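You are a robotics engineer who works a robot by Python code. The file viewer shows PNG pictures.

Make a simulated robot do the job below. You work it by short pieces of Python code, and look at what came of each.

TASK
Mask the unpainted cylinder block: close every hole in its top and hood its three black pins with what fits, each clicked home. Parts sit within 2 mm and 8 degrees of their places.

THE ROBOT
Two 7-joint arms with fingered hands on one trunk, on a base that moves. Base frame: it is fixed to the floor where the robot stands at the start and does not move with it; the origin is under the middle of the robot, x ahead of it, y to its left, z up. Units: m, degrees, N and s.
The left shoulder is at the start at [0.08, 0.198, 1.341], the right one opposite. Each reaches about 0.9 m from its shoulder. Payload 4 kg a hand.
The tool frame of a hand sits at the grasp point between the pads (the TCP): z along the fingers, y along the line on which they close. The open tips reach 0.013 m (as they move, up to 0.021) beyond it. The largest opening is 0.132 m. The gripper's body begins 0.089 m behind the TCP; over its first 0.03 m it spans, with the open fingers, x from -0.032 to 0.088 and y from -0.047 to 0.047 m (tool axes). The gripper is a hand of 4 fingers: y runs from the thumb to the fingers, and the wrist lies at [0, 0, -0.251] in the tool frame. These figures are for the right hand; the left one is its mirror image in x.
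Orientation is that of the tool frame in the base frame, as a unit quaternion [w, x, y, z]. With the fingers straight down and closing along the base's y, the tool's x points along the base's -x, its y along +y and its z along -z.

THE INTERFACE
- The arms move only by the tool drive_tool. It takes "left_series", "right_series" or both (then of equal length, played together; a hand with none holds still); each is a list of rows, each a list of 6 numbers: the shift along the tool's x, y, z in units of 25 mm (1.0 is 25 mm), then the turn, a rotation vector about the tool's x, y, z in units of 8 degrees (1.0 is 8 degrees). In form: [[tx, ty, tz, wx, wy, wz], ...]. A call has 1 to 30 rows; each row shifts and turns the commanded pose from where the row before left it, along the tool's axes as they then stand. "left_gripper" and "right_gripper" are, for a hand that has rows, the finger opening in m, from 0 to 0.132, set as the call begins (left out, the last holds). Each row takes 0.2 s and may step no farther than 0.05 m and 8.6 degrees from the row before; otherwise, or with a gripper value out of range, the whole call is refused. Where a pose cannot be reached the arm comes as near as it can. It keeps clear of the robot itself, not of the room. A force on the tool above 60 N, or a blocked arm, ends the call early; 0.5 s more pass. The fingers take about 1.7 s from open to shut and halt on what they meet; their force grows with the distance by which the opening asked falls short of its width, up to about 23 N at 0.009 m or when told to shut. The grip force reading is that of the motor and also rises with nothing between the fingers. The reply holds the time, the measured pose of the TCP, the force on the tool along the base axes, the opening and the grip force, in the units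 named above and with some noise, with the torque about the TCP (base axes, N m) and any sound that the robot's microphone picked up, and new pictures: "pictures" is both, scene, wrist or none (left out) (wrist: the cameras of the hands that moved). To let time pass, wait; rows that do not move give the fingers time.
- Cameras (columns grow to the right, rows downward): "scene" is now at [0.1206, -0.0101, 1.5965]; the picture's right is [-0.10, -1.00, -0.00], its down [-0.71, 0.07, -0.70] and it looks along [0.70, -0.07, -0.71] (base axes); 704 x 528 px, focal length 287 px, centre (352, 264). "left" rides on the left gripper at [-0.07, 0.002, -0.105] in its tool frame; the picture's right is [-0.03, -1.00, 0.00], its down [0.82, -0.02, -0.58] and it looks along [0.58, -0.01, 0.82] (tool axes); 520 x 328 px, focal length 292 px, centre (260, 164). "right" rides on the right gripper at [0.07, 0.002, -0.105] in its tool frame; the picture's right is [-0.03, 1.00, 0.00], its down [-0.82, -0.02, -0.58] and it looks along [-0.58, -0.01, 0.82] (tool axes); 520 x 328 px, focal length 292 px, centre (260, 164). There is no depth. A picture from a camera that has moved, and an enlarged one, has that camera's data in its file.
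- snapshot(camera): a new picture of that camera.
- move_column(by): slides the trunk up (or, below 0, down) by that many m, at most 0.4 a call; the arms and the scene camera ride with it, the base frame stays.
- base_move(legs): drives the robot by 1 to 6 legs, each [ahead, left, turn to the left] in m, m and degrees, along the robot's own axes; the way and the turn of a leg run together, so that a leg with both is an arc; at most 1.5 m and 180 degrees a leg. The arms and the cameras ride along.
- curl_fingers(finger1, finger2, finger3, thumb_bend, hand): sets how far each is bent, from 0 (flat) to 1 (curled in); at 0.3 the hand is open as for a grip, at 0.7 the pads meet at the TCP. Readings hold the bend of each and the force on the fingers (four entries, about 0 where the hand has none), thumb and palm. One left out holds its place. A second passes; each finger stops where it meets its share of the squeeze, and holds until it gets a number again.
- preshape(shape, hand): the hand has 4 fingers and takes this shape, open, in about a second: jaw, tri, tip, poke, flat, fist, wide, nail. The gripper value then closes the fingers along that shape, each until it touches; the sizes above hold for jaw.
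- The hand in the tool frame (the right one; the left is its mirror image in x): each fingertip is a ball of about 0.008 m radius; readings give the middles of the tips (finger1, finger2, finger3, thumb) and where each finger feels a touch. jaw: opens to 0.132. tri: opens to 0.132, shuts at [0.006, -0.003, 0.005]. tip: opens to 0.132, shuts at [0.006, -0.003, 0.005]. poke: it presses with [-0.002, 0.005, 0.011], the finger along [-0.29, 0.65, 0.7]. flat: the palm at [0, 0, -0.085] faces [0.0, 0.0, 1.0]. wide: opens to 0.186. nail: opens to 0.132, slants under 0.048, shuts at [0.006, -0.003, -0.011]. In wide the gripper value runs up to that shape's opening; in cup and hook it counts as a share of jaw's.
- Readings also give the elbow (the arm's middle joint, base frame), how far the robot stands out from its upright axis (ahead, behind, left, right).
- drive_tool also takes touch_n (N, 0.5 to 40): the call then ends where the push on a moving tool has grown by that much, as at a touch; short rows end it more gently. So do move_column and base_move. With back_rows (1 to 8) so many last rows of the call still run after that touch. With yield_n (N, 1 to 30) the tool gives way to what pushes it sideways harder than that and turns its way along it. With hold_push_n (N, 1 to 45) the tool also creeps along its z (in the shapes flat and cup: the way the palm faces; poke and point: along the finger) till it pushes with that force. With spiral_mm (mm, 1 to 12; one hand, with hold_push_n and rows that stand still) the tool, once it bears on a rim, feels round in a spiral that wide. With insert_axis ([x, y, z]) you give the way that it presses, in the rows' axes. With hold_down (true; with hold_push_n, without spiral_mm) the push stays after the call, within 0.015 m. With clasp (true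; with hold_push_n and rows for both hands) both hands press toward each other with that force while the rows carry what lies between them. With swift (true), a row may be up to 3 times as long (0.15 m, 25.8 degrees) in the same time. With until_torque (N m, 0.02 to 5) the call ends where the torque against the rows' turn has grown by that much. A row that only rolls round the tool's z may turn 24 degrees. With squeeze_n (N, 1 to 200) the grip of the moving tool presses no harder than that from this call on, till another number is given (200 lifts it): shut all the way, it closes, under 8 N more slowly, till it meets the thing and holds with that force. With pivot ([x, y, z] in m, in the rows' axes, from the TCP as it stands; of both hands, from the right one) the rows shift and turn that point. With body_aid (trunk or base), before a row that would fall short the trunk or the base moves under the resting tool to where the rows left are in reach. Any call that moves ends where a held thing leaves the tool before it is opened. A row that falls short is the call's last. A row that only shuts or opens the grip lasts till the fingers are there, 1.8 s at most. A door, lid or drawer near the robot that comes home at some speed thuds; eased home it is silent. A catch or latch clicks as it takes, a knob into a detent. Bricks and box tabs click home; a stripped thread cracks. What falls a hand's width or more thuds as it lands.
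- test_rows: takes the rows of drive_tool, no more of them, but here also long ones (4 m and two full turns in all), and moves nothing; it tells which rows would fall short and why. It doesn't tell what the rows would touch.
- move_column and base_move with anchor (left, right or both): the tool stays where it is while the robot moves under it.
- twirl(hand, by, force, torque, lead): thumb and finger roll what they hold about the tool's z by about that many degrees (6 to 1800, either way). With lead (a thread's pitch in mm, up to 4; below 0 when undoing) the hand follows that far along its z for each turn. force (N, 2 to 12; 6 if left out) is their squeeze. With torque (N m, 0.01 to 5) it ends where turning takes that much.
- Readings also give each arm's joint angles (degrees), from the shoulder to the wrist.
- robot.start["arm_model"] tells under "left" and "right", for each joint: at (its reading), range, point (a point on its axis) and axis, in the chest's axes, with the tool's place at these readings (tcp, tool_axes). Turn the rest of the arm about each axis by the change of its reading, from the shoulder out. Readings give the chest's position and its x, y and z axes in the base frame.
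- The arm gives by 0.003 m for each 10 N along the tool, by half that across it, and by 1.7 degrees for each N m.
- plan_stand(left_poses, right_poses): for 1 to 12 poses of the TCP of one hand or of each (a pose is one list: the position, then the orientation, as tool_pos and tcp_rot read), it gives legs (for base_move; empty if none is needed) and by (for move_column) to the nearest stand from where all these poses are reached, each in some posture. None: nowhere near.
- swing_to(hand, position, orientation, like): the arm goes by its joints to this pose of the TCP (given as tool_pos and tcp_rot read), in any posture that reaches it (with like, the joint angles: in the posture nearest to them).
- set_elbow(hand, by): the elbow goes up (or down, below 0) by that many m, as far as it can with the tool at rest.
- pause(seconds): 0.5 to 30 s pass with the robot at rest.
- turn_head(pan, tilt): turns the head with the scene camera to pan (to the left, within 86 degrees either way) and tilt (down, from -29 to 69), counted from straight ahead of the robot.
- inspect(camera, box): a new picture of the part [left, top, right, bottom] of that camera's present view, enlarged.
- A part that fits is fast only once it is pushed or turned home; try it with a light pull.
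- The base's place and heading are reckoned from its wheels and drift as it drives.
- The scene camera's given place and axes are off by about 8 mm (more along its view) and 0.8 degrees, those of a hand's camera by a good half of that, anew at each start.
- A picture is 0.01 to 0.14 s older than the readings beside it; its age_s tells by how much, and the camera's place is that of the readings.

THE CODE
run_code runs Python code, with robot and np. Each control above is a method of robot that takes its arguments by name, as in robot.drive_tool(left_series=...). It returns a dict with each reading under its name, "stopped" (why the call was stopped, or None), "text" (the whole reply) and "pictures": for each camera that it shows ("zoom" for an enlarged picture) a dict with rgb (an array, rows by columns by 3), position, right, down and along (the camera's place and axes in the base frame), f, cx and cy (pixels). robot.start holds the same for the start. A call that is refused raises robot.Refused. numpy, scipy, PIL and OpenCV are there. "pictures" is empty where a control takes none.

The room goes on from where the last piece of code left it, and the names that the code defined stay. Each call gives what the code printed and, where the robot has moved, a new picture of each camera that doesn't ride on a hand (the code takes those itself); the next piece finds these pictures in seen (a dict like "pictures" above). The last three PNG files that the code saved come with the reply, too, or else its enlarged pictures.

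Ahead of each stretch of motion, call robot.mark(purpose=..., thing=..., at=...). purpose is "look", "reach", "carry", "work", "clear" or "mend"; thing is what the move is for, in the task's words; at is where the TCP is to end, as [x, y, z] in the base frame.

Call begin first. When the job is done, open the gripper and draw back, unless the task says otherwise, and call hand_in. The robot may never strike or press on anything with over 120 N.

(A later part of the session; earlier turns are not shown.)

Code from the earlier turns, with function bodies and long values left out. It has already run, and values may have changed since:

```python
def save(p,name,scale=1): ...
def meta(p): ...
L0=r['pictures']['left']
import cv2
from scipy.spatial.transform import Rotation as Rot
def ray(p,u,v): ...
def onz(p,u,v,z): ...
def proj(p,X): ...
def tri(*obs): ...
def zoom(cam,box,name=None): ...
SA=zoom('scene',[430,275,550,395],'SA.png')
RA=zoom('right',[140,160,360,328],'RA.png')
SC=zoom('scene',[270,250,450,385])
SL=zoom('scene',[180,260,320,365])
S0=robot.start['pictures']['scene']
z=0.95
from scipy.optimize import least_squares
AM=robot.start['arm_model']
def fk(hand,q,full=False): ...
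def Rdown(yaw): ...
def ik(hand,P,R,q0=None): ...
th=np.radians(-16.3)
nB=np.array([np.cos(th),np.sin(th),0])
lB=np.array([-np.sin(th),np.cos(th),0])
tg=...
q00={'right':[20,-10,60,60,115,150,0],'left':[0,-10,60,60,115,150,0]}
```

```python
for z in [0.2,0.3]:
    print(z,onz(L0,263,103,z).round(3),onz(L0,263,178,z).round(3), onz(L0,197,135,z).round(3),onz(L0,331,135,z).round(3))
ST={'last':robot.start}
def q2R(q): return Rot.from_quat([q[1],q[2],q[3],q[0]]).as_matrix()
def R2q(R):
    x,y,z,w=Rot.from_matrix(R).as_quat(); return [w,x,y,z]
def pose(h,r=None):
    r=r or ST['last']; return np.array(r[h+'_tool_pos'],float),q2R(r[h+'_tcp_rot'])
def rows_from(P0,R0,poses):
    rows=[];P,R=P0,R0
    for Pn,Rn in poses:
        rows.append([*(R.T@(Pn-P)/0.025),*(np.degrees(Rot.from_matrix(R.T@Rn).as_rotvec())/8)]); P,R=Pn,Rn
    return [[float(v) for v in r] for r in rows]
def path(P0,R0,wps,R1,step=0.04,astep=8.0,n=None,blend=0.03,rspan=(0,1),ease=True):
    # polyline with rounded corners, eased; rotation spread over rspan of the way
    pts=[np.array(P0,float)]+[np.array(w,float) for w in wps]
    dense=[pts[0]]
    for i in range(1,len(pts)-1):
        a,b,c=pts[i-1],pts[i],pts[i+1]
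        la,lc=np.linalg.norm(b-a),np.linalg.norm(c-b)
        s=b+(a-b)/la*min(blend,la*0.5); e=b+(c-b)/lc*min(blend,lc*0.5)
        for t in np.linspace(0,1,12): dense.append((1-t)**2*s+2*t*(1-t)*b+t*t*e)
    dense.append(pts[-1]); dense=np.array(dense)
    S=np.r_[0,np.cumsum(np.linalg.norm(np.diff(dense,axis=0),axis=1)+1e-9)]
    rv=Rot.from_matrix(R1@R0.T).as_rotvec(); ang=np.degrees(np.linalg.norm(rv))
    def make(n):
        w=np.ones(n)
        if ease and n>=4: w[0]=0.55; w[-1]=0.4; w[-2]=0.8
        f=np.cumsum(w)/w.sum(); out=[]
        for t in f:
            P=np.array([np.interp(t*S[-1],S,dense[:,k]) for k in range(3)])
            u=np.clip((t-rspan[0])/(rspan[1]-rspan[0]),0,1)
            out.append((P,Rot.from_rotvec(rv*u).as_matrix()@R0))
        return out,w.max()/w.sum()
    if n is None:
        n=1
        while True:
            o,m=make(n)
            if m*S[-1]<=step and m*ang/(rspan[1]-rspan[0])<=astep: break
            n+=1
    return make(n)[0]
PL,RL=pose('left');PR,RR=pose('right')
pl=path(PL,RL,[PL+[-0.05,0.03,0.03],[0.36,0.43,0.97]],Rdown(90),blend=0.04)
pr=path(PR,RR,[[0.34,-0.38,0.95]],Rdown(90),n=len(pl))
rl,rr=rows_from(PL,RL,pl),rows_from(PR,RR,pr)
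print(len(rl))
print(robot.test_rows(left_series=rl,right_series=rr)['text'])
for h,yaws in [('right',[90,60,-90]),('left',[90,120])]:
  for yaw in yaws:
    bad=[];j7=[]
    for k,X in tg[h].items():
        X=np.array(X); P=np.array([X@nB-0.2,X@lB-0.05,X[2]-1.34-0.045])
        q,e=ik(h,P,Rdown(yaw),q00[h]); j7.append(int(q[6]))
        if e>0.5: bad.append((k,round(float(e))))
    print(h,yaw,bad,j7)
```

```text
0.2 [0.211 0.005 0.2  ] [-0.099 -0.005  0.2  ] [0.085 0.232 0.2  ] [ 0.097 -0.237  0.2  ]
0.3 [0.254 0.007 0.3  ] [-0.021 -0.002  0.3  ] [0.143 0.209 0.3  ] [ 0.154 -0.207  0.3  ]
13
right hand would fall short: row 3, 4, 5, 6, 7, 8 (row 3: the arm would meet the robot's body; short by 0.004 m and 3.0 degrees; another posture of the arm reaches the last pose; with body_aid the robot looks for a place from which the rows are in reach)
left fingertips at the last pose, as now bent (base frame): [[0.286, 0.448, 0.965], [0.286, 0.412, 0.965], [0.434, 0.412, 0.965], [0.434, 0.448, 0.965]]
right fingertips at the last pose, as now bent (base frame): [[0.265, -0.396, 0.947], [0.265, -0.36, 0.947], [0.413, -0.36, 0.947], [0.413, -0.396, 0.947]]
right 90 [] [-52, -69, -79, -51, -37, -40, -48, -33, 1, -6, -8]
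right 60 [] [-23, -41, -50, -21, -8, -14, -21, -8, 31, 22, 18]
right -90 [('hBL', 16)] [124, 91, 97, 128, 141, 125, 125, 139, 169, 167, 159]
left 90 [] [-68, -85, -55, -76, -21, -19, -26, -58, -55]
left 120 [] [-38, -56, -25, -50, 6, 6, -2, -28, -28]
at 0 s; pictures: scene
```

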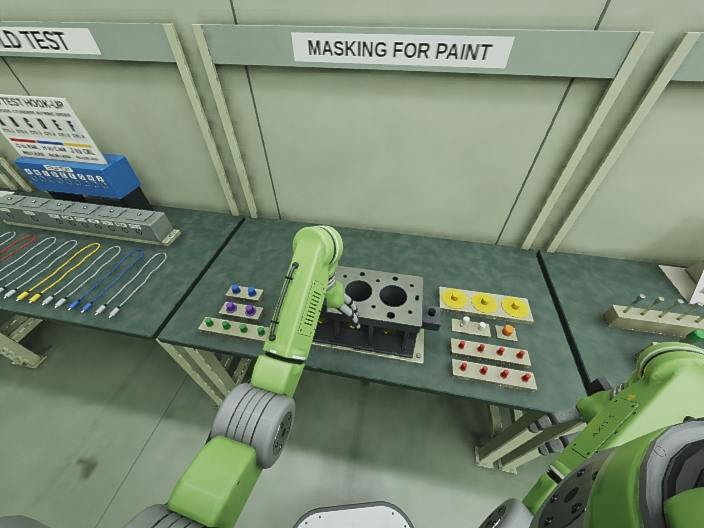

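```python
def test(h,poses):
    P,R=pose(h); rows=rows_from(P,R,poses)
    t=robot.test_rows(**{h+'_series':rows})['text']
    return ' | '.join(l for l in t.split('\n') if 'fingertips' not in l)
for n0,l0,dz in [(0.2,0.05,0.045),(0.15,0.05,0.045),(0.15,0.09,0.03)]:
  print('---',n0,l0,dz)
  for h in ['right','left']:
    for k,X in tg[h].items():
        X=np.array(X); P=np.array([X@nB-n0,X@lB-l0,X[2]-dz])
        P0,R0=pose(h)
        mid=np.array([0.42,-0.42,0.9]) if h=='right' else np.array([0.5,0.2,0.95])
        t=test(h,[(mid,Rdown(45)),(P,Rdown(90))])
        print(h,k,P.round(2),t[:170])
```

```text
--- 0.2 0.05 0.045
right r1 [ 0.33 -0.27  0.77] every row is in reach
right r1u [ 0.33 -0.27  0.9 ] right hand would fall short: row 2 (row 2: the arm would meet the robot's body; short by 0.047 m and 13.0 degrees; another posture of the arm reaches the last pose; with 
right r4 [ 0.33 -0.43  0.77] every row is in reach
right y3 [ 0.58 -0.45  0.77] every row is in reach
right y1 [ 0.58 -0.26  0.77] every row is in reach
right hFR [ 0.39 -0.1   0.92] every row is in reach
right hFRu [ 0.39 -0.1   0.98] every row is in reach
right hF2u [0.39 0.   0.98] right hand would fall short: row 2 (row 2: the arm would meet the other arm; short by 0.012 m and 1.0 degrees; no clear posture reaches the last pose from here; it does w
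right hBL [0.49 0.2  0.92] right hand would fall short: row 2 (row 2: the arm would meet the other arm; short by 0.245 m and 17.0 degrees; the last pose is in reach with the trunk moved by -0.1 m; 
right hBLu [0.49 0.2  0.98] right hand would fall short: row 2 (row 2: the arm would meet the other arm; short by 0.257 m and 18.0 degrees; the last pose is in reach with the trunk moved by -0.05 m;
right hFLu [0.39 0.21 0.98] right hand would fall short: row 2 (row 2: the arm would meet the other arm; short by 0.22 m and 16.0 degrees; the last pose is in reach with the trunk moved by -0.1 m; w
left b1 [0.48 0.5  0.77] every row is in reach
left g1 [0.34 0.51 0.77] every row is in reach
left g5 [0.34 0.28 0.77] every row is in reach
left g5u [0.34 0.28 0.96] left hand would fall short: row 2 (row 2: the arm would meet the robot's body; short by 0.041 m and 11.0 degrees; the last pose is in reach with the trunk moved by 0.05 m
left gBR [ 0.51 -0.05  0.92] every row is in reach
left pFR [ 0.38 -0.05  0.92] every row is in reach
left pFRu [ 0.38 -0.05  0.98] every row is in reach
left pFLu [0.38 0.15 0.98] every row is in reach
left gBLu [0.51 0.16 0.98] every row is in reach
--- 0.15 0.05 0.045
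right r1 [ 0.38 -0.27  0.77] every row is in reach
right r1u [ 0.38 -0.27  0.9 ] every row is in reach
right r4 [ 0.38 -0.43  0.77] every row is in reach
right y3 [ 0.63 -0.45  0.77] right hand would fall short: row 2 (row 2: the arm is stretched; short by 0.036 m and 7.0 degrees; the last pose is in reach with the trunk moved by -0.1 m; with body_aid
right y1 [ 0.63 -0.26  0.77] every row is in reach
right hFR [ 0.44 -0.1   0.92] every row is in reach
right hFRu [ 0.44 -0.1   0.98] every row is in reach
right hF2u [0.44 0.   0.98] right hand would fall short: row 2 (row 2: the arm would meet the other arm; short by 0.034 m and 3.0 degrees; no clear posture reaches the last pose from here; it does w
right hBL [0.54 0.2  0.92] right hand would fall short: row 2 (row 2: the arm would meet the other arm; short by 0.264 m and 18.0 degrees; the last pose is in reach with the trunk moved by -0.15 m;
right hBLu [0.54 0.2  0.98] right hand would fall short: row 2 (row 2: the arm would meet the other arm; short by 0.276 m and 19.0 degrees; the last pose is in reach with the trunk moved by -0.05 m;
right hFLu [0.44 0.21 0.98] right hand would fall short: row 2 (row 2: the arm would meet the other arm; short by 0.24 m and 17.0 degrees; the last pose is in reach with the trunk moved by -0.05 m; 
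left b1 [0.53 0.5  0.77] every row is in reach
left g1 [0.39 0.51 0.77] every row is in reach
left g5 [0.39 0.28 0.77] every row is in reach
left g5u [0.39 0.28 0.96] every row is in reach
left gBR [ 0.56 -0.05  0.92] every row is in reach
left pFR [ 0.43 -0.05  0.92] every row is in reach
left pFRu [ 0.43 -0.05  0.98] every row is in reach
left pFLu [0.43 0.15 0.98] every row is in reach
left gBLu [0.56 0.16 0.98] every row is in reach
--- 0.15 0.09 0.03
right r1 [ 0.38 -0.31  0.79] every row is in reach
right r1u [ 0.38 -0.31  0.92] every row is in reach
right r4 [ 0.38 -0.47  0.79] every row is in reach
right y3 [ 0.63 -0.49  0.79] right hand would fall short: row 2 (row 2: the arm is stretched; short by 0.043 m and 8.0 degrees; the last pose is in reach with the trunk moved by -0.15 m; with body_ai
right y1 [ 0.63 -0.3   0.79] every row is in reach
right hFR [ 0.44 -0.14  0.94] every row is in reach
right hFRu [ 0.44 -0.14  1.  ] every row is in reach
right hF2u [ 0.44 -0.04  1.  ] every row is in reach
right hBL [0.54 0.16 0.94] right hand would fall short: row 2 (row 2: the arm would meet the other arm; short by 0.227 m and 17.0 degrees; the last pose is in reach with the trunk moved by -0.15 m;
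right hBLu [0.54 0.16 1.  ] right hand would fall short: row 2 (row 2: the arm would meet the other arm; short by 0.24 m and 18.0 degrees; the last pose is in reach with the trunk moved by -0.05 m; 
right hFLu [0.44 0.17 1.  ] right hand would fall short: row 2 (row 2: the arm would meet the other arm; short by 0.194 m and 14.0 degrees; the last pose is in reach with the trunk moved by -0.15 m;
left b1 [0.53 0.46 0.79] every row is in reach
left g1 [0.39 0.47 0.79] every row is in reach
left g5 [0.39 0.24 0.79] every row is in reach
left g5u [0.39 0.24 0.97] left hand would fall short: row 2 (row 2: the arm would meet the robot's body; short by 0.011 m and 4.0 degrees; the last pose is in reach with the trunk moved by 0.05 m;
left gBR [ 0.56 -0.09  0.94] every row is in reach
left pFR [ 0.43 -0.09  0.94] every row is in reach
left pFRu [ 0.43 -0.09  1.  ] every row is in reach
left pFLu [0.43 0.11 1.  ] every row is in reach
left gBLu [0.56 0.12 1.  ] every row is in reach
at 0 s; pictures: scene
```

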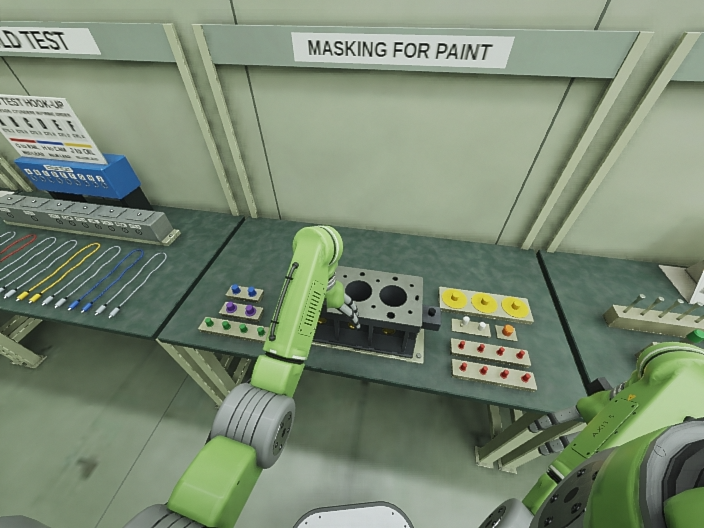

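```python
for n0,l0 in [(0.16,0.04),(0.17,0.04),(0.17,0.055),(0.16,0.06)]:
  for dz in [-0.05,0.0,0.03]:
    bad=[]
    for h in tg:
        for k,X in tg[h].items():
            X=np.array(X); P=np.array([X@nB-n0,X@lB-l0,X[2]-1.34-dz])
            q,e=ik(h,P,Rdown(90),q00[h])
            if e>0.5: bad.append((k,round(float(e))))
    print(n0,l0,dz,bad)
pl=path(PL,RL,[PL+[-0.04,0.04,0.03],[0.42,0.45,0.95]],Rdown(90),blend=0.04)
pr=path(PR,RR,[[0.42,-0.42,0.93]],Rdown(90),n=len(pl))
rl,rr=rows_from(PL,RL,pl),rows_from(PR,RR,pr)
print(len(rl))
print(robot.test_rows(left_series=rl,right_series=rr)['text'])
```

```text
0.16 0.04 -0.05 [('r1u', 6), ('hFR', 8), ('hFRu', 52), ('hF2u', 31), ('g5u', 41), ('pFRu', 33), ('pFLu', 60)]
0.16 0.04 0.0 [('y3', 5), ('hFRu', 15), ('g5u', 5), ('pFLu', 23)]
0.16 0.04 0.03 [('y3', 15), ('pFLu', 1)]
0.17 0.04 -0.05 [('r1u', 6), ('hFR', 11), ('hFRu', 55), ('hF2u', 36), ('g5u', 42), ('pFRu', 38), ('pFLu', 61)]
0.17 0.04 0.0 [('hFRu', 18), ('hF2u', 1), ('g5u', 6), ('pFRu', 2), ('pFLu', 25)]
0.17 0.04 0.03 [('y3', 9), ('pFLu', 3)]
0.17 0.055 -0.05 [('r1u', 6), ('hFR', 12), ('hFRu', 56), ('hF2u', 40), ('g5u', 42), ('pFRu', 33), ('pFLu', 61)]
0.17 0.055 0.0 [('y3', 3), ('hFRu', 20), ('hF2u', 4), ('g5u', 6), ('pFLu', 25)]
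0.17 0.055 0.03 [('y3', 13), ('pFLu', 2)]
0.16 0.06 -0.05 [('r1u', 5), ('hFR', 10), ('hFRu', 54), ('hF2u', 37), ('g5u', 42), ('pFRu', 25), ('pFLu', 59)]
0.16 0.06 0.0 [('y3', 11), ('hFRu', 17), ('hF2u', 1), ('g5u', 5), ('pFLu', 23)]
0.16 0.06 0.03 [('y3', 21)]
13
every row is in reach
left fingertips at the last pose, as now bent (base frame): [[0.346, 0.468, 0.945], [0.346, 0.432, 0.945], [0.494, 0.432, 0.946], [0.494, 0.468, 0.946]]
right fingertips at the last pose, as now bent (base frame): [[0.345, -0.436, 0.927], [0.345, -0.4, 0.927], [0.493, -0.4, 0.927], [0.493, -0.436, 0.927]]
at 0 s; pictures: scene
```

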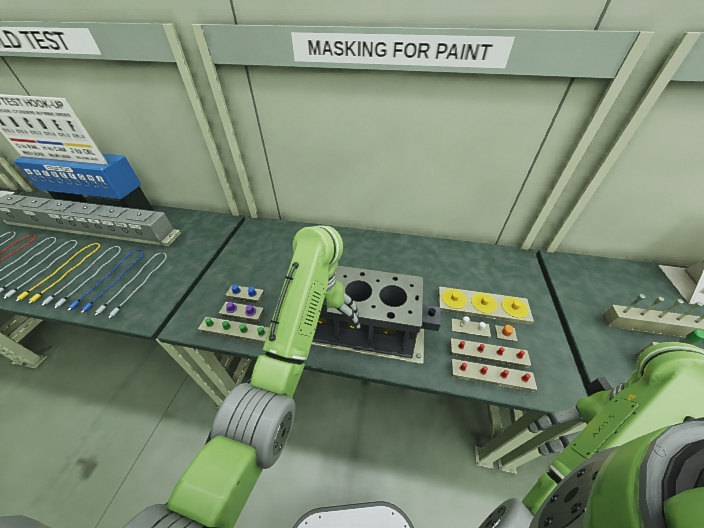

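```python
LOG=[]
def keep(r):
    ST['last']=r; LOG.append({k:v for k,v in r.items() if k!='pictures'}); return r
def brief(r,hands=('left','right')):
    print('t',r['time_s'],'stopped:',r['stopped'])
    keys=set(robot.start.keys())
    for l in r['text'].split('\n'):
        k=l.split(':')[0]
        if k not in keys: print('  >',l)
    for h in hands:
        P,R=pose(h,r); yaw=np.degrees(np.arctan2(-R[1,0],-R[0,0]))
        print(' ',h,P,'yaw %.1f'%yaw,'z',R[:,2].round(3),'F',r[h+'_ft_force'],'T',r[h+'_ft_torque'],'w',r[h+'_gripper_width'],'g',r[h+'_grip_force'])
        print('     tips',r[h+'_fingertips'],'ff',r[h+'_finger forces'])
robot.mark(purpose='reach',thing='plugs in the trays',at=[0.42,0.45,0.95])
r=keep(robot.drive_tool(left_series=rl,right_series=rr)); brief(r)
S1=robot.snapshot(camera='scene')['pictures']['scene']
S1b=zoom('scene',[270,240,450,375],'S1b.png')
robot.mark(purpose='reach',thing='plugs in the trays',at=[0.70,0.31,0.95])
r=keep(robot.base_move(legs=[[0.1695,0.016,-16.3]])); print(r['text'])
```

```text
t 4.0 stopped: None
  > left joints allow a turn about the tool's z of: [90.0, -280.0]
  > right joints allow a turn about the tool's z of: [280.0, -90.0]
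  left [0.4213 0.4502 0.9499] yaw 90.0 z [ 0.  0. -1.] F [-0.7, -0.3, -0.1] T [-0.02, 0.04, -0.04] w 0.1321 g 0.0
     tips [[-0.0178, 0.0744, 0.0053], [0.0187, 0.0734, 0.0054], [0.0174, -0.074, 0.0047], [-0.0179, -0.0741, 0.0051]] ff [0.0, 0.0, 0.0, 0.0, 0.1, 0.1]
  right [ 0.4186 -0.4181  0.9301] yaw 89.8 z [ 0.003  0.003 -1.   ] F [-0.5, -0.3, -1.5] T [0.01, 0.0, 0.02] w 0.1318 g 0.2
     tips [[0.0181, 0.0736, 0.0047], [-0.0182, 0.0741, 0.0053], [-0.0176, -0.0739, 0.0052], [0.018, -0.0741, 0.0056]] ff [0.0, 0.0, 0.0, 0.0, 0.0, 0.1]
time_s: 6.3
left_tool_pos: [0.7009, 0.3018, 0.9503]
left_tcp_rot: [0.0, -0.597, 0.803, 0.0]
left_ft_force: [0.2, 0.8, 0.2]
left_ft_torque: [0.0, 0.0, -0.01]
left_gripper_width: 0.1321
left_grip_force: 0.0
left_shape: jaw
left_bend: [0.3, 0.3, 0.3, 0.3]
left_finger forces: [0.0, 0.0, 0.0, 0.1, 0.1, 0.1]
left_fingertips: [[-0.0178, 0.0744, 0.0053], [0.0187, 0.0734, 0.0054], [0.0174, -0.074, 0.0047], [-0.0179, -0.0741, 0.0051]]
left_joint angles: [36.8, -9.3, 63.2, 60.8, 116.1, 152.5, -100.7]
left_elbow: [0.4254, 0.2028, 1.106]
right_tool_pos: [0.4516, -0.5286, 0.93]
right_tcp_rot: [0.001, -0.596, 0.803, 0.001]
right_ft_force: [-1.0, 0.7, -0.2]
right_ft_torque: [-0.01, -0.05, 0.03]
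right_gripper_width: 0.1318
right_grip_force: 0.1
right_shape: jaw
right_bend: [0.3, 0.3, 0.3, 0.3]
right_finger forces: [0.0, 0.0, 0.0, 0.1, 0.1, 0.0]
right_fingertips: [[0.0181, 0.0736, 0.0047], [-0.0182, 0.0741, 0.0053], [-0.0176, -0.0739, 0.0052], [0.018, -0.0741, 0.0056]]
right_joint angles: [33.2, -19.8, 75.3, 53.0, 126.8, 139.1, -86.3]
right_elbow: [0.253, -0.2985, 1.1204]
trunk travel left (down, up): [-0.753, 0.087]
robot x, y, heading: [0.1667, -0.0062, -17.0]
stands out: [0.505, 0.275, 0.545, 0.512]
chest position: [0.1712, -0.0094, 1.3437]
chest axes: [[0.9581, -0.2865, -0.0029], [0.2865, 0.9581, -0.0001], [0.0028, -0.0008, 1.0]]
head pan, tilt: [-5.7, 45.3]
at 6 s; pictures: scene, S1b.png
```

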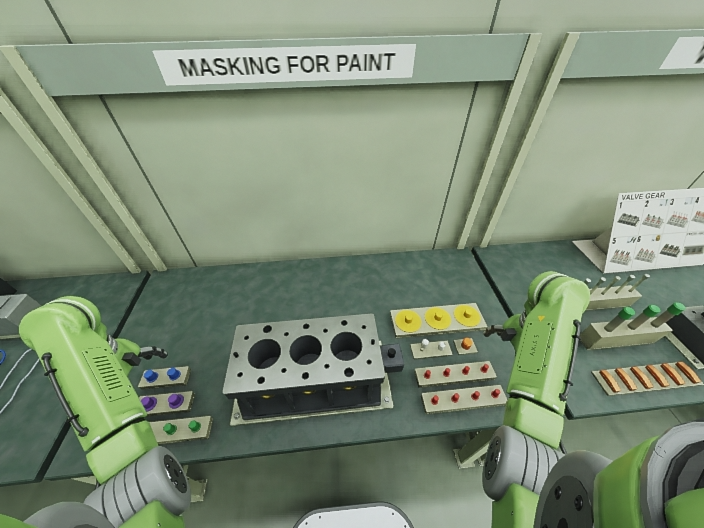

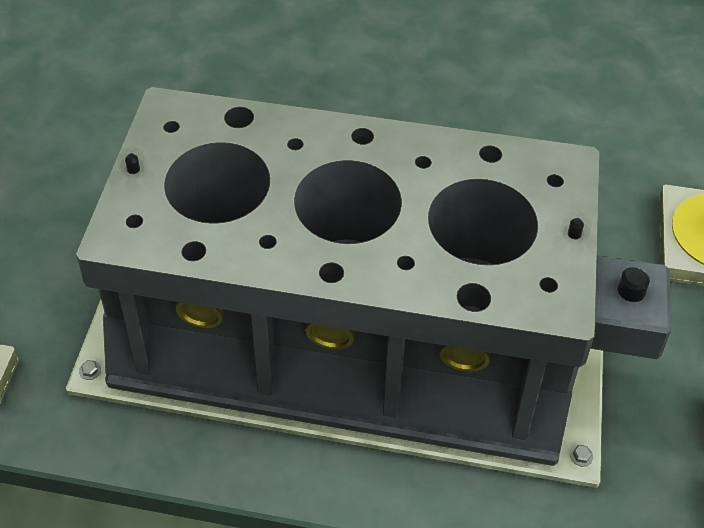

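```python
S2=robot.snapshot(camera='scene')['pictures']['scene']; print(meta(S2))
S2b=zoom('scene',[215,290,410,430],'S2b.png')
L1=robot.snapshot(camera='left')['pictures']['left']; save(L1,'L1.png',2); print(meta(L1))
R1=robot.snapshot(camera='right')['pictures']['right']; save(R1,'R1.png',2); print(meta(R1))
```

```text
{'position': [0.2825, -0.0521, 1.5992], 'right': [-0.38, -0.925, 0.0004], 'down': [-0.6591, 0.2705, -0.7018], 'along': [0.649, -0.2669, -0.7124], 'f': 287.3, 'cx': 352.0, 'cy': 264.0, 'age_s': 0.032}
{'position': [0.7195, 0.3694, 1.0564], 'right': [0.9654, -0.2609, -0.001], 'down': [-0.2122, -0.7874, 0.5786], 'along': [-0.1518, -0.5584, -0.8156], 'f': 292.4, 'cx': 260.0, 'cy': 164.0, 'age_s': 0.019}
{'position': [0.4301, -0.5969, 1.0358], 'right': [-0.9497, 0.3133, 0.0004], 'down': [0.2556, 0.774, 0.5792], 'along': [0.1811, 0.5501, -0.8152], 'f': 292.4, 'cx': 260.0, 'cy': 164.0, 'age_s': 0.022}
at 6 s; pictures: S2b.png, L1.png, R1.png
```

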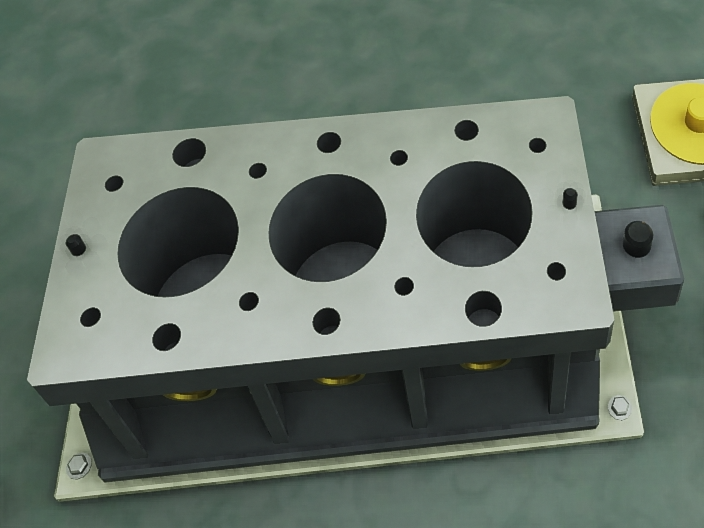

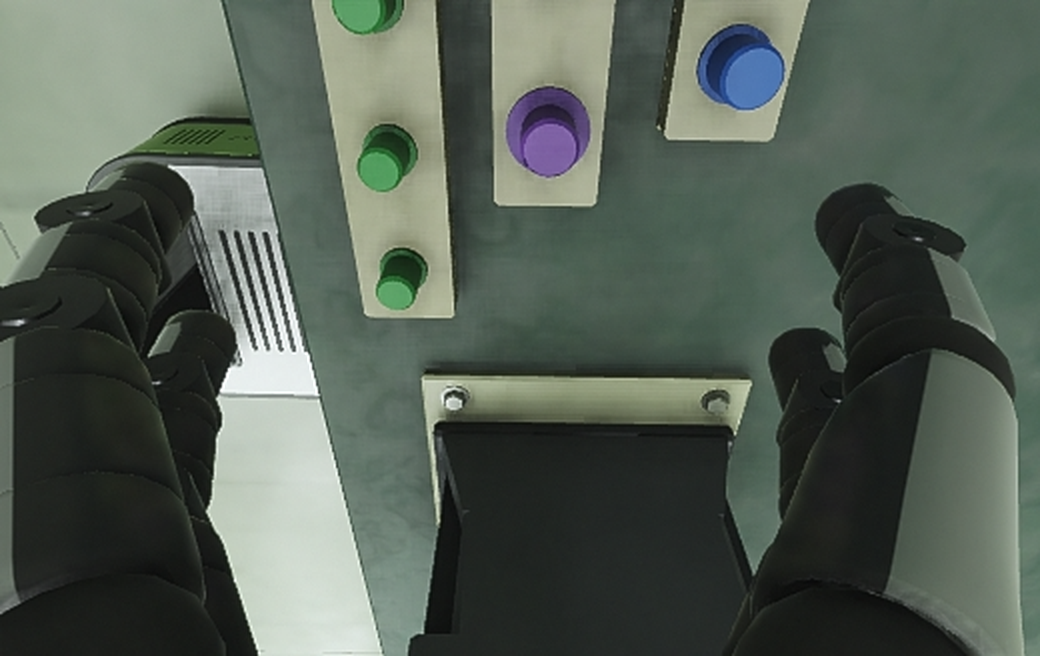

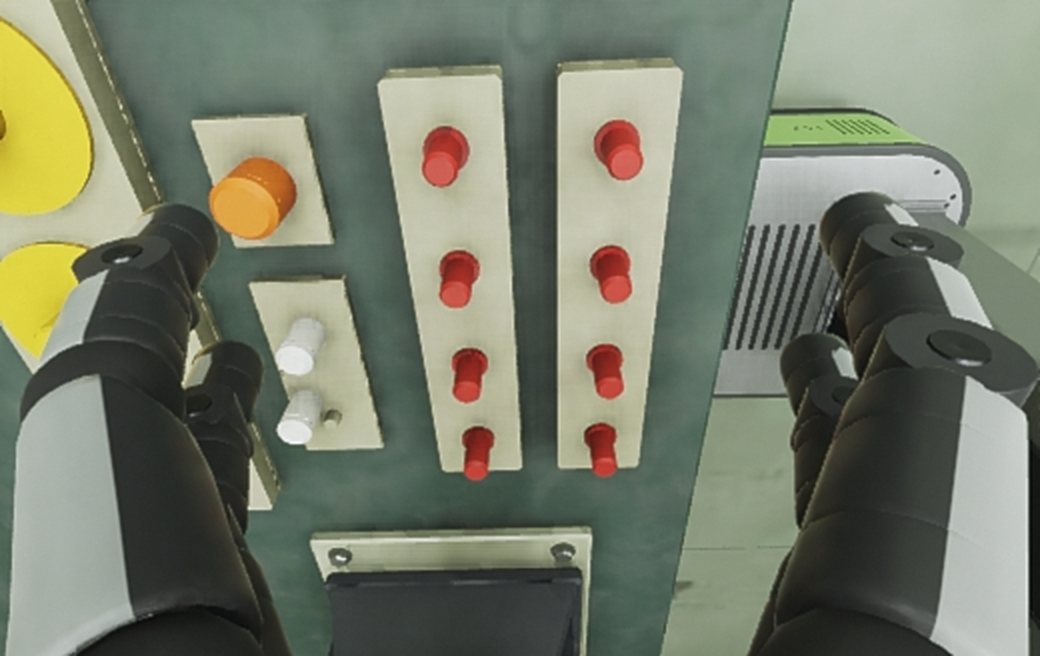

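```python
from skimage import measure as _m
```

```text
Traceback (most recent call last):
  File "code14", line 2, in <module>
    from skimage import measure as _m
ModuleNotFoundError: No module named 'skimage'
at 6 s; pictures: none, as the robot has not moved
```

```python
from scipy import ndimage as ndi
def rays(p,uv):
    uv=np.asarray(uv,float)
    return np.array(p['along'])[None]+np.outer((uv[:,0]-p['cx'])/p['f'],p['right'])+np.outer((uv[:,1]-p['cy'])/p['f'],p['down'])
def onzs(p,uv,z):
    d=rays(p,uv); o=np.array(p['position']); return o+d*((z-o[2])/d[:,2])[:,None]
def fitcirc(xy):
    A=np.c_[2*xy,np.ones(len(xy))]; s=np.linalg.lstsq(A,(xy**2).sum(1),rcond=None)[0]
    r=np.sqrt(s[2]+s[0]**2+s[1]**2); return s[:2],r,np.std(np.linalg.norm(xy-s[:2],axis=1)-r)
def dark_contours(p,thr=None,minA=60,up=3):
    g=cv2.cvtColor(np.asarray(p['rgb']).astype(np.uint8),cv2.COLOR_RGB2GRAY)
    g=cv2.resize(g,None,fx=up,fy=up,interpolation=cv2.INTER_CUBIC)
    m=(g<thr).astype(np.uint8)
    cs,_=cv2.findContours(m,cv2.RETR_LIST,cv2.CHAIN_APPROX_NONE)
    out=[]
    for c in cs:
        if cv2.contourArea(c)<minA*up*up: continue
        c=c[:,0,:]
        if c.min()<=0 or c[:,0].max()>=m.shape[1]-1 or c[:,1].max()>=m.shape[0]-1: continue
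        out.append((c+0.5)/up)
    return out
ZB=[zoom('scene',b) for b in ([220,318,310,398],[260,312,350,392],[305,308,405,388])]
for p in ZB+[S1b]:
    print('--')
    for c in dark_contours(p,115):
        X=onzs(p,c,0.96); cc,rr_,e=fitcirc(X[:,:2])
        if e<0.0008: print('n %.4f l %.4f dia %.1f err %.2f'%(cc@nB[:2],cc@lB[:2],rr_*2000,e*1000))
```

```text
--
n 0.5337 l 0.1905 dia 4.9 err 0.76
n 0.5332 l 0.1021 dia 5.0 err 0.73
n 0.5708 l 0.2029 dia 17.3 err 0.05
n 0.5705 l 0.1046 dia 17.3 err 0.05
n 0.5886 l 0.2518 dia 12.5 err 0.04
n 0.5883 l 0.1537 dia 12.4 err 0.05
n 0.6357 l 0.2025 dia 78.2 err 0.09
n 0.6829 l 0.2513 dia 12.6 err 0.05
n 0.6827 l 0.1531 dia 12.5 err 0.05
n 0.7025 l 0.2021 dia 23.4 err 0.06
n 0.7003 l 0.1039 dia 17.5 err 0.05
--
n 0.5329 l 0.0144 dia 4.3 err 0.56
n 0.5708 l 0.2029 dia 17.3 err 0.05
n 0.5705 l 0.1047 dia 17.4 err 0.05
n 0.5883 l 0.1537 dia 12.5 err 0.05
n 0.5683 l 0.0062 dia 23.2 err 0.06
n 0.5881 l 0.0554 dia 12.4 err 0.05
n 0.6354 l 0.1043 dia 78.3 err 0.08
n 0.6827 l 0.1531 dia 12.6 err 0.06
n 0.6825 l 0.0548 dia 12.6 err 0.05
n 0.7024 l 0.2021 dia 23.4 err 0.07
n 0.7003 l 0.1039 dia 17.5 err 0.06
n 0.7002 l 0.0055 dia 17.5 err 0.06
--
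n 0.5683 l 0.0062 dia 23.2 err 0.05
n 0.5881 l 0.0554 dia 12.4 err 0.05
n 0.5878 l -0.0431 dia 12.5 err 0.05
n 0.6352 l 0.0058 dia 78.4 err 0.08
n 0.6826 l 0.0548 dia 12.5 err 0.05
n 0.6824 l -0.0436 dia 12.5 err 0.05
n 0.7003 l 0.1039 dia 17.5 err 0.05
n 0.7002 l 0.0055 dia 17.4 err 0.06
--
n 0.5673 l 0.0039 dia 23.1 err 0.10
n 0.5869 l -0.0456 dia 12.4 err 0.12
n 0.5694 l 0.1024 dia 17.2 err 0.10
n 0.5871 l 0.0530 dia 12.2 err 0.11
n 0.5696 l 0.2007 dia 17.1 err 0.10
n 0.5872 l 0.1514 dia 12.2 err 0.10
n 0.5875 l 0.2496 dia 12.2 err 0.12
n 0.6344 l 0.0034 dia 78.4 err 0.14
n 0.6818 l -0.0463 dia 12.4 err 0.14
n 0.6345 l 0.1019 dia 78.3 err 0.16
n 0.6818 l 0.0523 dia 12.4 err 0.14
n 0.6995 l 0.0030 dia 17.3 err 0.14
n 0.6346 l 0.2002 dia 78.2 err 0.16
n 0.6819 l 0.1508 dia 12.4 err 0.14
n 0.6996 l 0.1015 dia 17.4 err 0.14
n 0.6820 l 0.2490 dia 12.6 err 0.13
n 0.7016 l 0.1998 dia 23.2 err 0.14
at 6 s; pictures: 090_zoom.png, 091_zoom.png, 092_zoom.png
```

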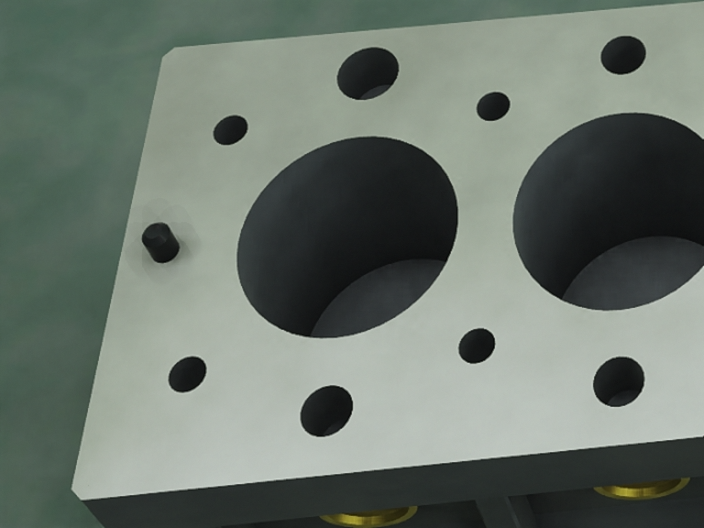

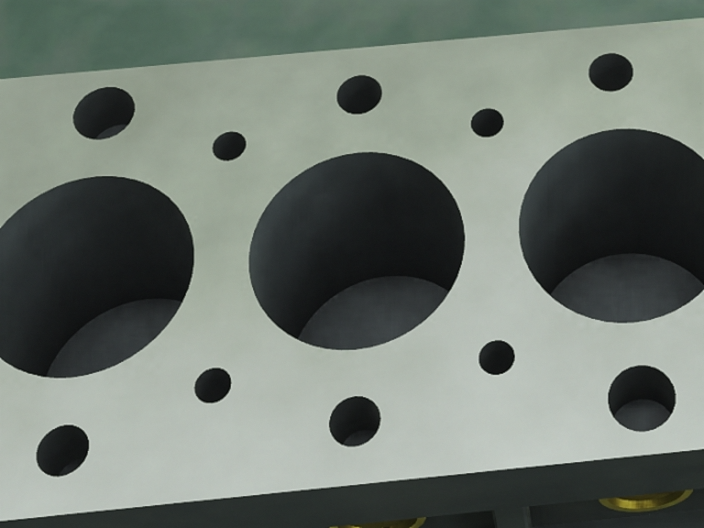

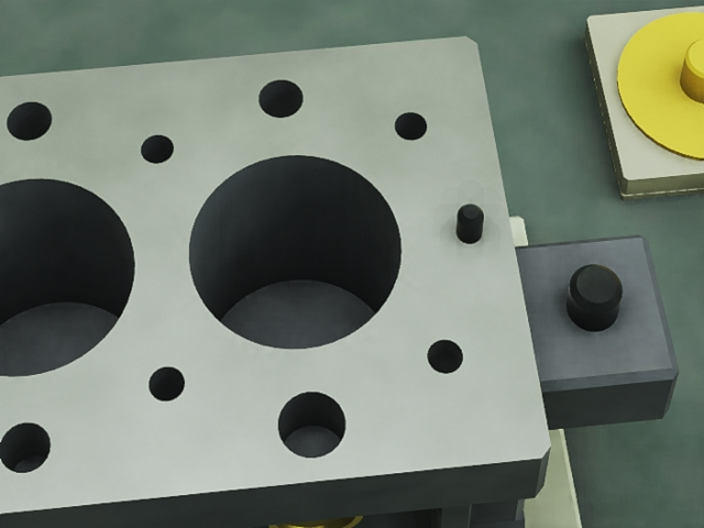

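```python
S2L=zoom('scene',[115,360,225,445],'S2L.png')
S2R1=zoom('scene',[405,345,515,420]); S2R2=zoom('scene',[385,295,495,370],'S2R2.png')
L1z=zoom('left',[155,0,405,160],'L1z.png')
R1z=zoom('right',[90,50,350,250]); R1a=zoom('right',[190,50,340,160]); R1b=zoom('right',[190,150,340,250]); R1c=zoom('right',[90,70,200,230])
```

```text
at 6 s; pictures: S2L.png, S2R2.png, L1z.png
```

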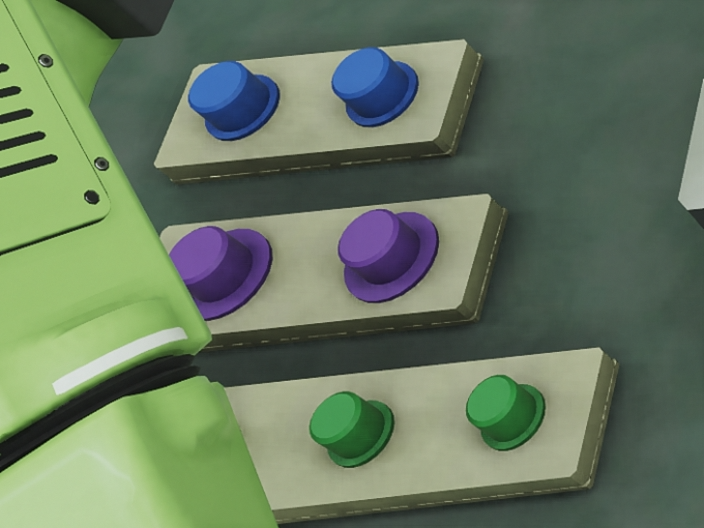

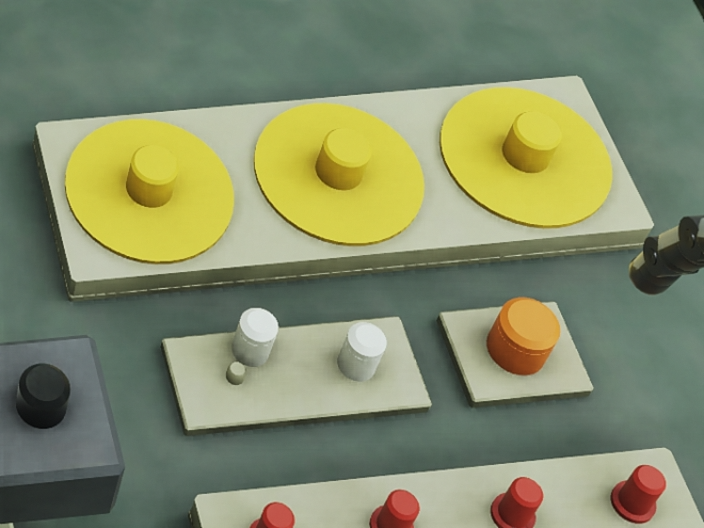

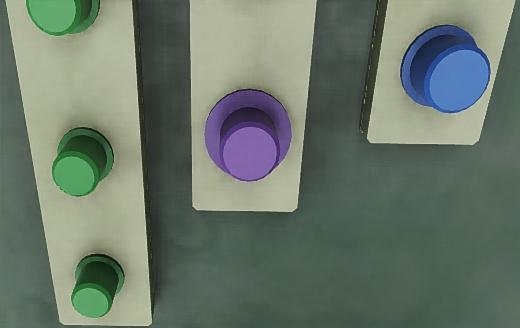

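```python
def colmask(p,col,up=2):
    im=np.asarray(p['rgb']).astype(np.uint8)
    im=cv2.resize(im,None,fx=up,fy=up,interpolation=cv2.INTER_CUBIC)
    im=cv2.GaussianBlur(im,(0,0),0.8).astype(float)
    R_,G_,B_=im[...,0],im[...,1],im[...,2]; s=R_+G_+B_+12
    if col=='red': m=(R_-G_)/s>0.14
    elif col=='green': m=((G_-R_)/s>0.145)&((G_-B_)/s>0.11)
    elif col=='blue': m=((B_-R_)/s>0.13)&((B_-G_)/s>0.08)
    elif col=='purple': m=((B_-G_)/s>0.07)&((R_-G_)/s>0.015)
    elif col=='yellow': m=((R_-B_)/s>0.2)&((R_-G_)/s<0.11)
    elif col=='orange': m=((R_-B_)/s>0.2)&((R_-G_)/s>0.06)
    elif col=='black': m=(s-12)/3<48
    m=ndi.binary_opening(m,iterations=1); m=ndi.binary_fill_holes(ndi.binary_closing(m,iterations=2))
    return m.astype(np.uint8)
def blobs(p,col,minA=80,up=2):
    m=colmask(p,col,up); cs,_=cv2.findContours(m,cv2.RETR_EXTERNAL,cv2.CHAIN_APPROX_NONE); out=[]
    for c in cs:
        if cv2.contourArea(c)<minA*up*up: continue
        c=c[:,0,:].astype(float)
        edge=c.min()<=3 or c[:,0].max()>=m.shape[1]-4 or c[:,1].max()>=m.shape[0]-4
        # push out by half a pixel
        t=np.roll(c,-3,0)-np.roll(c,3,0); nn=np.c_[-t[:,1],t[:,0]]; nn/=np.linalg.norm(nn,axis=1)[:,None]+1e-9
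        if ((c-c.mean(0))*nn).sum()<0: nn=-nn
        c=(c+0.5*nn+0.5)/up
        if not edge: out.append(c)
    return out
def sil(o,d,X,prof):
    # prof: (k,2) z,r rel. to X
    z=X[2]+prof[:,0]; t=(z[None]-o[2])/d[:,2:3]
    px=o[0]+t*d[:,0:1]-X[0]; py=o[1]+t*d[:,1:2]-X[1]
    return (np.hypot(px,py)-prof[None,:,1]).min(1)
def plugprof(rf,rh,h,tf=0.0015,ch=0.0012):
    return np.array([[0,rf],[tf/2,rf],[tf,rf]]+[[z,rh] for z in np.linspace(tf,h-ch,24)]+[[h,rh-ch]])
def sub(c,n=60): return c[np.linspace(0,len(c)-1,n,endpoint=False).astype(int)]
def fitplug(p,c,z0,init=(0.012,0.008,0.02)):
    c=sub(c,120); d=rays(p,c); o=np.array(p['position']); X0=onz(p,*c.mean(0),z0+0.008)
    s=least_squares(lambda v:sil(o,d,[v[0],v[1],z0],plugprof(*v[2:]))*1000,[X0[0],X0[1],*init],x_scale=0.001,loss='soft_l1',f_scale=0.2)
    return s.x,np.sqrt(np.mean(s.fun**2))
for nm,p,cols in [('S2L',S2L,['green','blue','purple']),('L1z',L1z,['green','blue','purple']),('SL',SL,['green','blue','purple']),('S2R1',S2R1,['red']),('R1a',R1a,['red']),('R1b',R1b,['red']),('S2R2',S2R2,['yellow'])]:
    for col in cols:
        for c in blobs(p,col,150):
            v,e=fitplug(p,c,0.81,(0.04,0.01,0.02) if col=='yellow' else (0.012,0.008,0.02))
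            print(nm,col,'n %.4f l %.4f  collar %.1f handle %.1f h %.1f  err %.2f'%(v[:2]@nB[:2],v[:2]@lB[:2],v[2]*2000,v[3]*2000,v[4]*1000,e))
```

```text
S2L green n 0.5360 l 0.4482  collar 23.1 handle 18.1 h 24.0  err 0.08
S2L green n 0.5358 l 0.3901  collar 23.1 handle 18.1 h 24.0  err 0.08
S2L blue n 0.6030 l 0.5215  collar 28.0 handle 15.8 h 37.5  err 2.61
S2L blue n 0.6032 l 0.4559  collar 31.2 handle 19.9 h 30.5  err 3.39
S2L blue n 0.6773 l 0.5443  collar 28.9 handle 22.8 h 24.1  err 0.13
S2L blue n 0.6772 l 0.4843  collar 28.9 handle 22.9 h 24.1  err 0.12
S2L purple n 0.6048 l 0.5237  collar 33.5 handle 19.3 h 27.5  err 1.04
S2L purple n 0.6043 l 0.4577  collar 35.9 handle 23.0 h 23.7  err 0.10
L1z green n 0.5336 l 0.4155  collar 22.1 handle 17.5 h 23.5  err 0.11
L1z green n 0.5332 l 0.4727  collar 22.3 handle 17.8 h 23.3  err 0.09
L1z blue n 0.6008 l 0.4762  collar 21.0 handle 23.5 h 4.8  err 0.91
L1z blue n 0.6715 l 0.5096  collar 28.4 handle 22.8 h 22.8  err 0.06
L1z purple n 0.5999 l 0.4824  collar 35.0 handle 23.5 h 21.8  err 0.08
SL green n 0.5333 l 0.3880  collar 22.7 handle 17.7 h 24.0  err 0.12
SL green n 0.5335 l 0.4462  collar 22.7 handle 17.7 h 24.0  err 0.12
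SL green n 0.5337 l 0.5044  collar 22.7 handle 17.7 h 24.0  err 0.12
SL green n 0.5339 l 0.5625  collar 22.8 handle 17.7 h 24.1  err 0.12
SL blue n 0.6016 l 0.4542  collar 30.7 handle 17.4 h 24.7  err 3.00
SL blue n 0.6011 l 0.5223  collar 30.9 handle 15.4 h 25.5  err 2.83
SL blue n 0.6750 l 0.4823  collar 28.7 handle 22.6 h 24.6  err 0.20
SL blue n 0.6752 l 0.5424  collar 28.7 handle 22.6 h 24.7  err 0.22
SL purple n 0.6020 l 0.4557  collar 35.7 handle 23.1 h 24.1  err 0.20
SL purple n 0.6022 l 0.5236  collar 35.7 handle 23.0 h 24.2  err 0.17
S2R1 red n 0.5338 l -0.2145  collar 18.4 handle 13.6 h 23.5  err 0.08
S2R1 red n 0.5336 l -0.2694  collar 18.4 handle 13.5 h 23.7  err 0.08
S2R1 red n 0.5334 l -0.3243  collar 18.5 handle 13.4 h 23.7  err 0.08
S2R1 red n 0.5332 l -0.3794  collar 18.5 handle 13.4 h 23.7  err 0.08
S2R1 red n 0.6022 l -0.2149  collar 18.4 handle 13.4 h 23.7  err 0.09
S2R1 red n 0.6020 l -0.2698  collar 18.4 handle 13.4 h 23.7  err 0.09
S2R1 red n 0.6019 l -0.3247  collar 18.5 handle 13.4 h 23.7  err 0.09
S2R1 red n 0.6017 l -0.3797  collar 18.5 handle 13.3 h 23.9  err 0.09
R1a red n 0.6113 l -0.3250  collar 17.9 handle 13.0 h 23.2  err 0.10
R1a red n 0.5451 l -0.3251  collar 17.9 handle 12.9 h 23.2  err 0.09
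R1a red n 0.6115 l -0.3780  collar 17.8 handle 13.1 h 23.0  err 0.06
R1a red n 0.5453 l -0.3782  collar 17.8 handle 13.1 h 22.9  err 0.05
R1b red n 0.6109 l -0.2186  collar 18.1 handle 12.8 h 24.2  err 0.14
R1b red n 0.5446 l -0.2188  collar 18.1 handle 12.8 h 24.2  err 0.15
R1b red n 0.6111 l -0.2719  collar 18.0 handle 12.9 h 23.6  err 0.11
R1b red n 0.5449 l -0.2720  collar 18.1 handle 12.9 h 23.6  err 0.12
S2R2 yellow n 0.6697 l -0.3490  collar -301.2 handle 19.3 h 46.5  err 3.15
S2R2 yellow n 0.7831 l -0.2060  collar 84.0 handle 20.0 h 20.0  err 0.16
S2R2 yellow n 0.7829 l -0.3041  collar 84.1 handle 20.0 h 20.0  err 0.18
S2R2 yellow n 0.7828 l -0.4022  collar 84.3 handle 20.0 h 20.0  err 0.19
at 6 s; pictures: none, as the robot has not moved
```

```python
def camR(p):
    R=np.array([p['right'],p['down'],p['along']],float).T
    U,_,Vt=np.linalg.svd(R); return U@Vt
for h,p,r in [('left',L0,robot.start),('left',L1,ST['last']),('right',R0,robot.start),('right',R1,ST['last'])]:
    P,R=pose(h,r); print(h,(R.T@(p['position']-P)).round(4),np.degrees(Rot.from_matrix(R.T@camR(p)).as_rotvec()).round(2))
print(repr(R1['position']),repr(R1['right']),repr(robot.start['left_tool_pos']))
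# objects: name -> type, n, l
OBJ={}
for i,l in enumerate([-0.2145,-0.2695,-0.3245,-0.3795]):
    OBJ['r%d'%(i+1)]=['red',0.535,l]; OBJ['r%d'%(i+5)]=['red',0.603,l]
for i,l in enumerate([0.39,0.448,0.506,0.564]): OBJ['g%d'%(i+1)]=['green',0.535,l]
for i,l in enumerate([0.484,0.544]): OBJ['b%d'%(i+1)]=['blue',0.676,l]
for i,l in enumerate([0.457,0.524]): OBJ['p%d'%(i+1)]=['purple',0.603,l]
for i,l in enumerate([-0.206,-0.304,-0.402]): OBJ['y%d'%(i+1)]=['yellow',0.783,l]
for i,l in enumerate([-0.0433,0.055,0.1534,0.2515]):
    OBJ['sF%d'%(i+1)]=['hs',0.588,l]; OBJ['sB%d'%(i+1)]=['hs',0.6826,l]
for i,l in enumerate([0.0058,0.1043,0.2025]):
    OBJ['B%d'%(i+1)]=['hb',0.6354,l]
    OBJ['mF%d'%(i+1)]=['hl' if i==0 else 'hm',0.57,l]; OBJ['mB%d'%(i+1)]=['hl' if i==2 else 'hm',0.701,l]
POS={k:(v[1]*nB+v[2]*lB+np.array([0,0,0.96 if v[0][0]=='h' else 0.81])) for k,v in OBJ.items()}
SHP={'red':[0.009,0.0065,0.0235],'green':[0.0115,0.009,0.0235],'blue':[0.0145,0.0115,0.0235],'purple':[0.018,0.0115,0.0235],'yellow':[0.0425,0.01,0.02],'hs':[0.00635],'hm':[0.00885],'hl':[0.01185],'hb':[0.04]}
VIEWS={}; OBS=[]
def addview(name,cam,epoch,p): VIEWS[name]=dict(cam=cam,epoch=epoch,o=np.array(p['position'],float),R=camR(p))
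def ncoord(p,c): return np.c_[(c[:,0]-p['cx'])/p['f'],(c[:,1]-p['cy'])/p['f'],np.ones(len(c))]
def addobs(view,p,cols,tol=0.028,thr=115,quiet=False):
    got=[]
    for col in cols:
        if col=='holes':
            for c in dark_contours(p,thr):
                X=onzs(p,c,POS['B1'][2]); cc,r_,e=fitcirc(X[:,:2])
                if e>0.0004 or r_<0.005: continue
                k=min([k for k in OBJ if OBJ[k][0][0]=='h'],key=lambda k:np.linalg.norm(POS[k][:2]-cc))
                if np.linalg.norm(POS[k][:2]-cc)<tol and abs(r_/SHP[OBJ[k][0]][0]-1)<0.15 and not any(o[0]==view and o[1]==k for o in OBS):
                    OBS.append((view,k,ncoord(p,sub(c,24)))); got.append(k)
            continue
        for c in blobs(p,col,100):
            ks=[k for k in OBJ if OBJ[k][0]==col]
            v,e=fitplug(p,c,POS[ks[0]][2],SHP[col])
            if e>0.33 or abs(v[2]/SHP[col][0]-1)>0.12: continue
            k=min(ks,key=lambda k:np.linalg.norm(POS[k][:2]-v[:2]))
            if np.linalg.norm(POS[k][:2]-v[:2])<tol and not any(o[0]==view and o[1]==k for o in OBS):
                OBS.append((view,k,ncoord(p,sub(c,30)))); got.append(k)
    if not quiet: print(view,got)
addview('S0','scene',0,SA); addobs('S0',SA,['red','yellow']); addobs('S0',SL,['green','blue','purple']); addobs('S0',SC,['holes'])
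addview('S1','scene',0,S1b); addobs('S1',S1b,['holes'])
addview('S2','scene',1,S2)
for p in ZB: addobs('S2',p,['holes'])
addobs('S2',S2L,['green','blue','purple']); addobs('S2',S2R1,['red']); addobs('S2',S2R2,['yellow'])
addview('L0','left',0,L0); addview('L1','left',1,L1); addobs('L1',L1z,['green','blue','purple'])
addview('R0','right',0,R0); addobs('R0',RA,['red','yellow']); addview('R1','right',1,R1); addobs('R1',R1a,['red']); addobs('R1',R1b,['red'])
```

```text
left [-0.071   0.0006 -0.1059] [-27.33  28.01 -88.28]
left [-0.0701  0.0017 -0.1061] [-27.44  28.14 -88.44]
Traceback (most recent call last):
  File "code18", line 6, in <module>
    P,R=pose(h,r); print(h,(R.T@(p['position']-P)).round(4),np.degrees(Rot.from_matrix(R.T@camR(p)).as_rotvec()).round(2))
                                 ~^^^^^^^^^^^^
IndexError: only integers, slices (`:`), ellipsis (`...`), numpy.newaxis (`None`) and integer or boolean arrays are valid indices
at 6 s; pictures: none, as the robot has not moved
```

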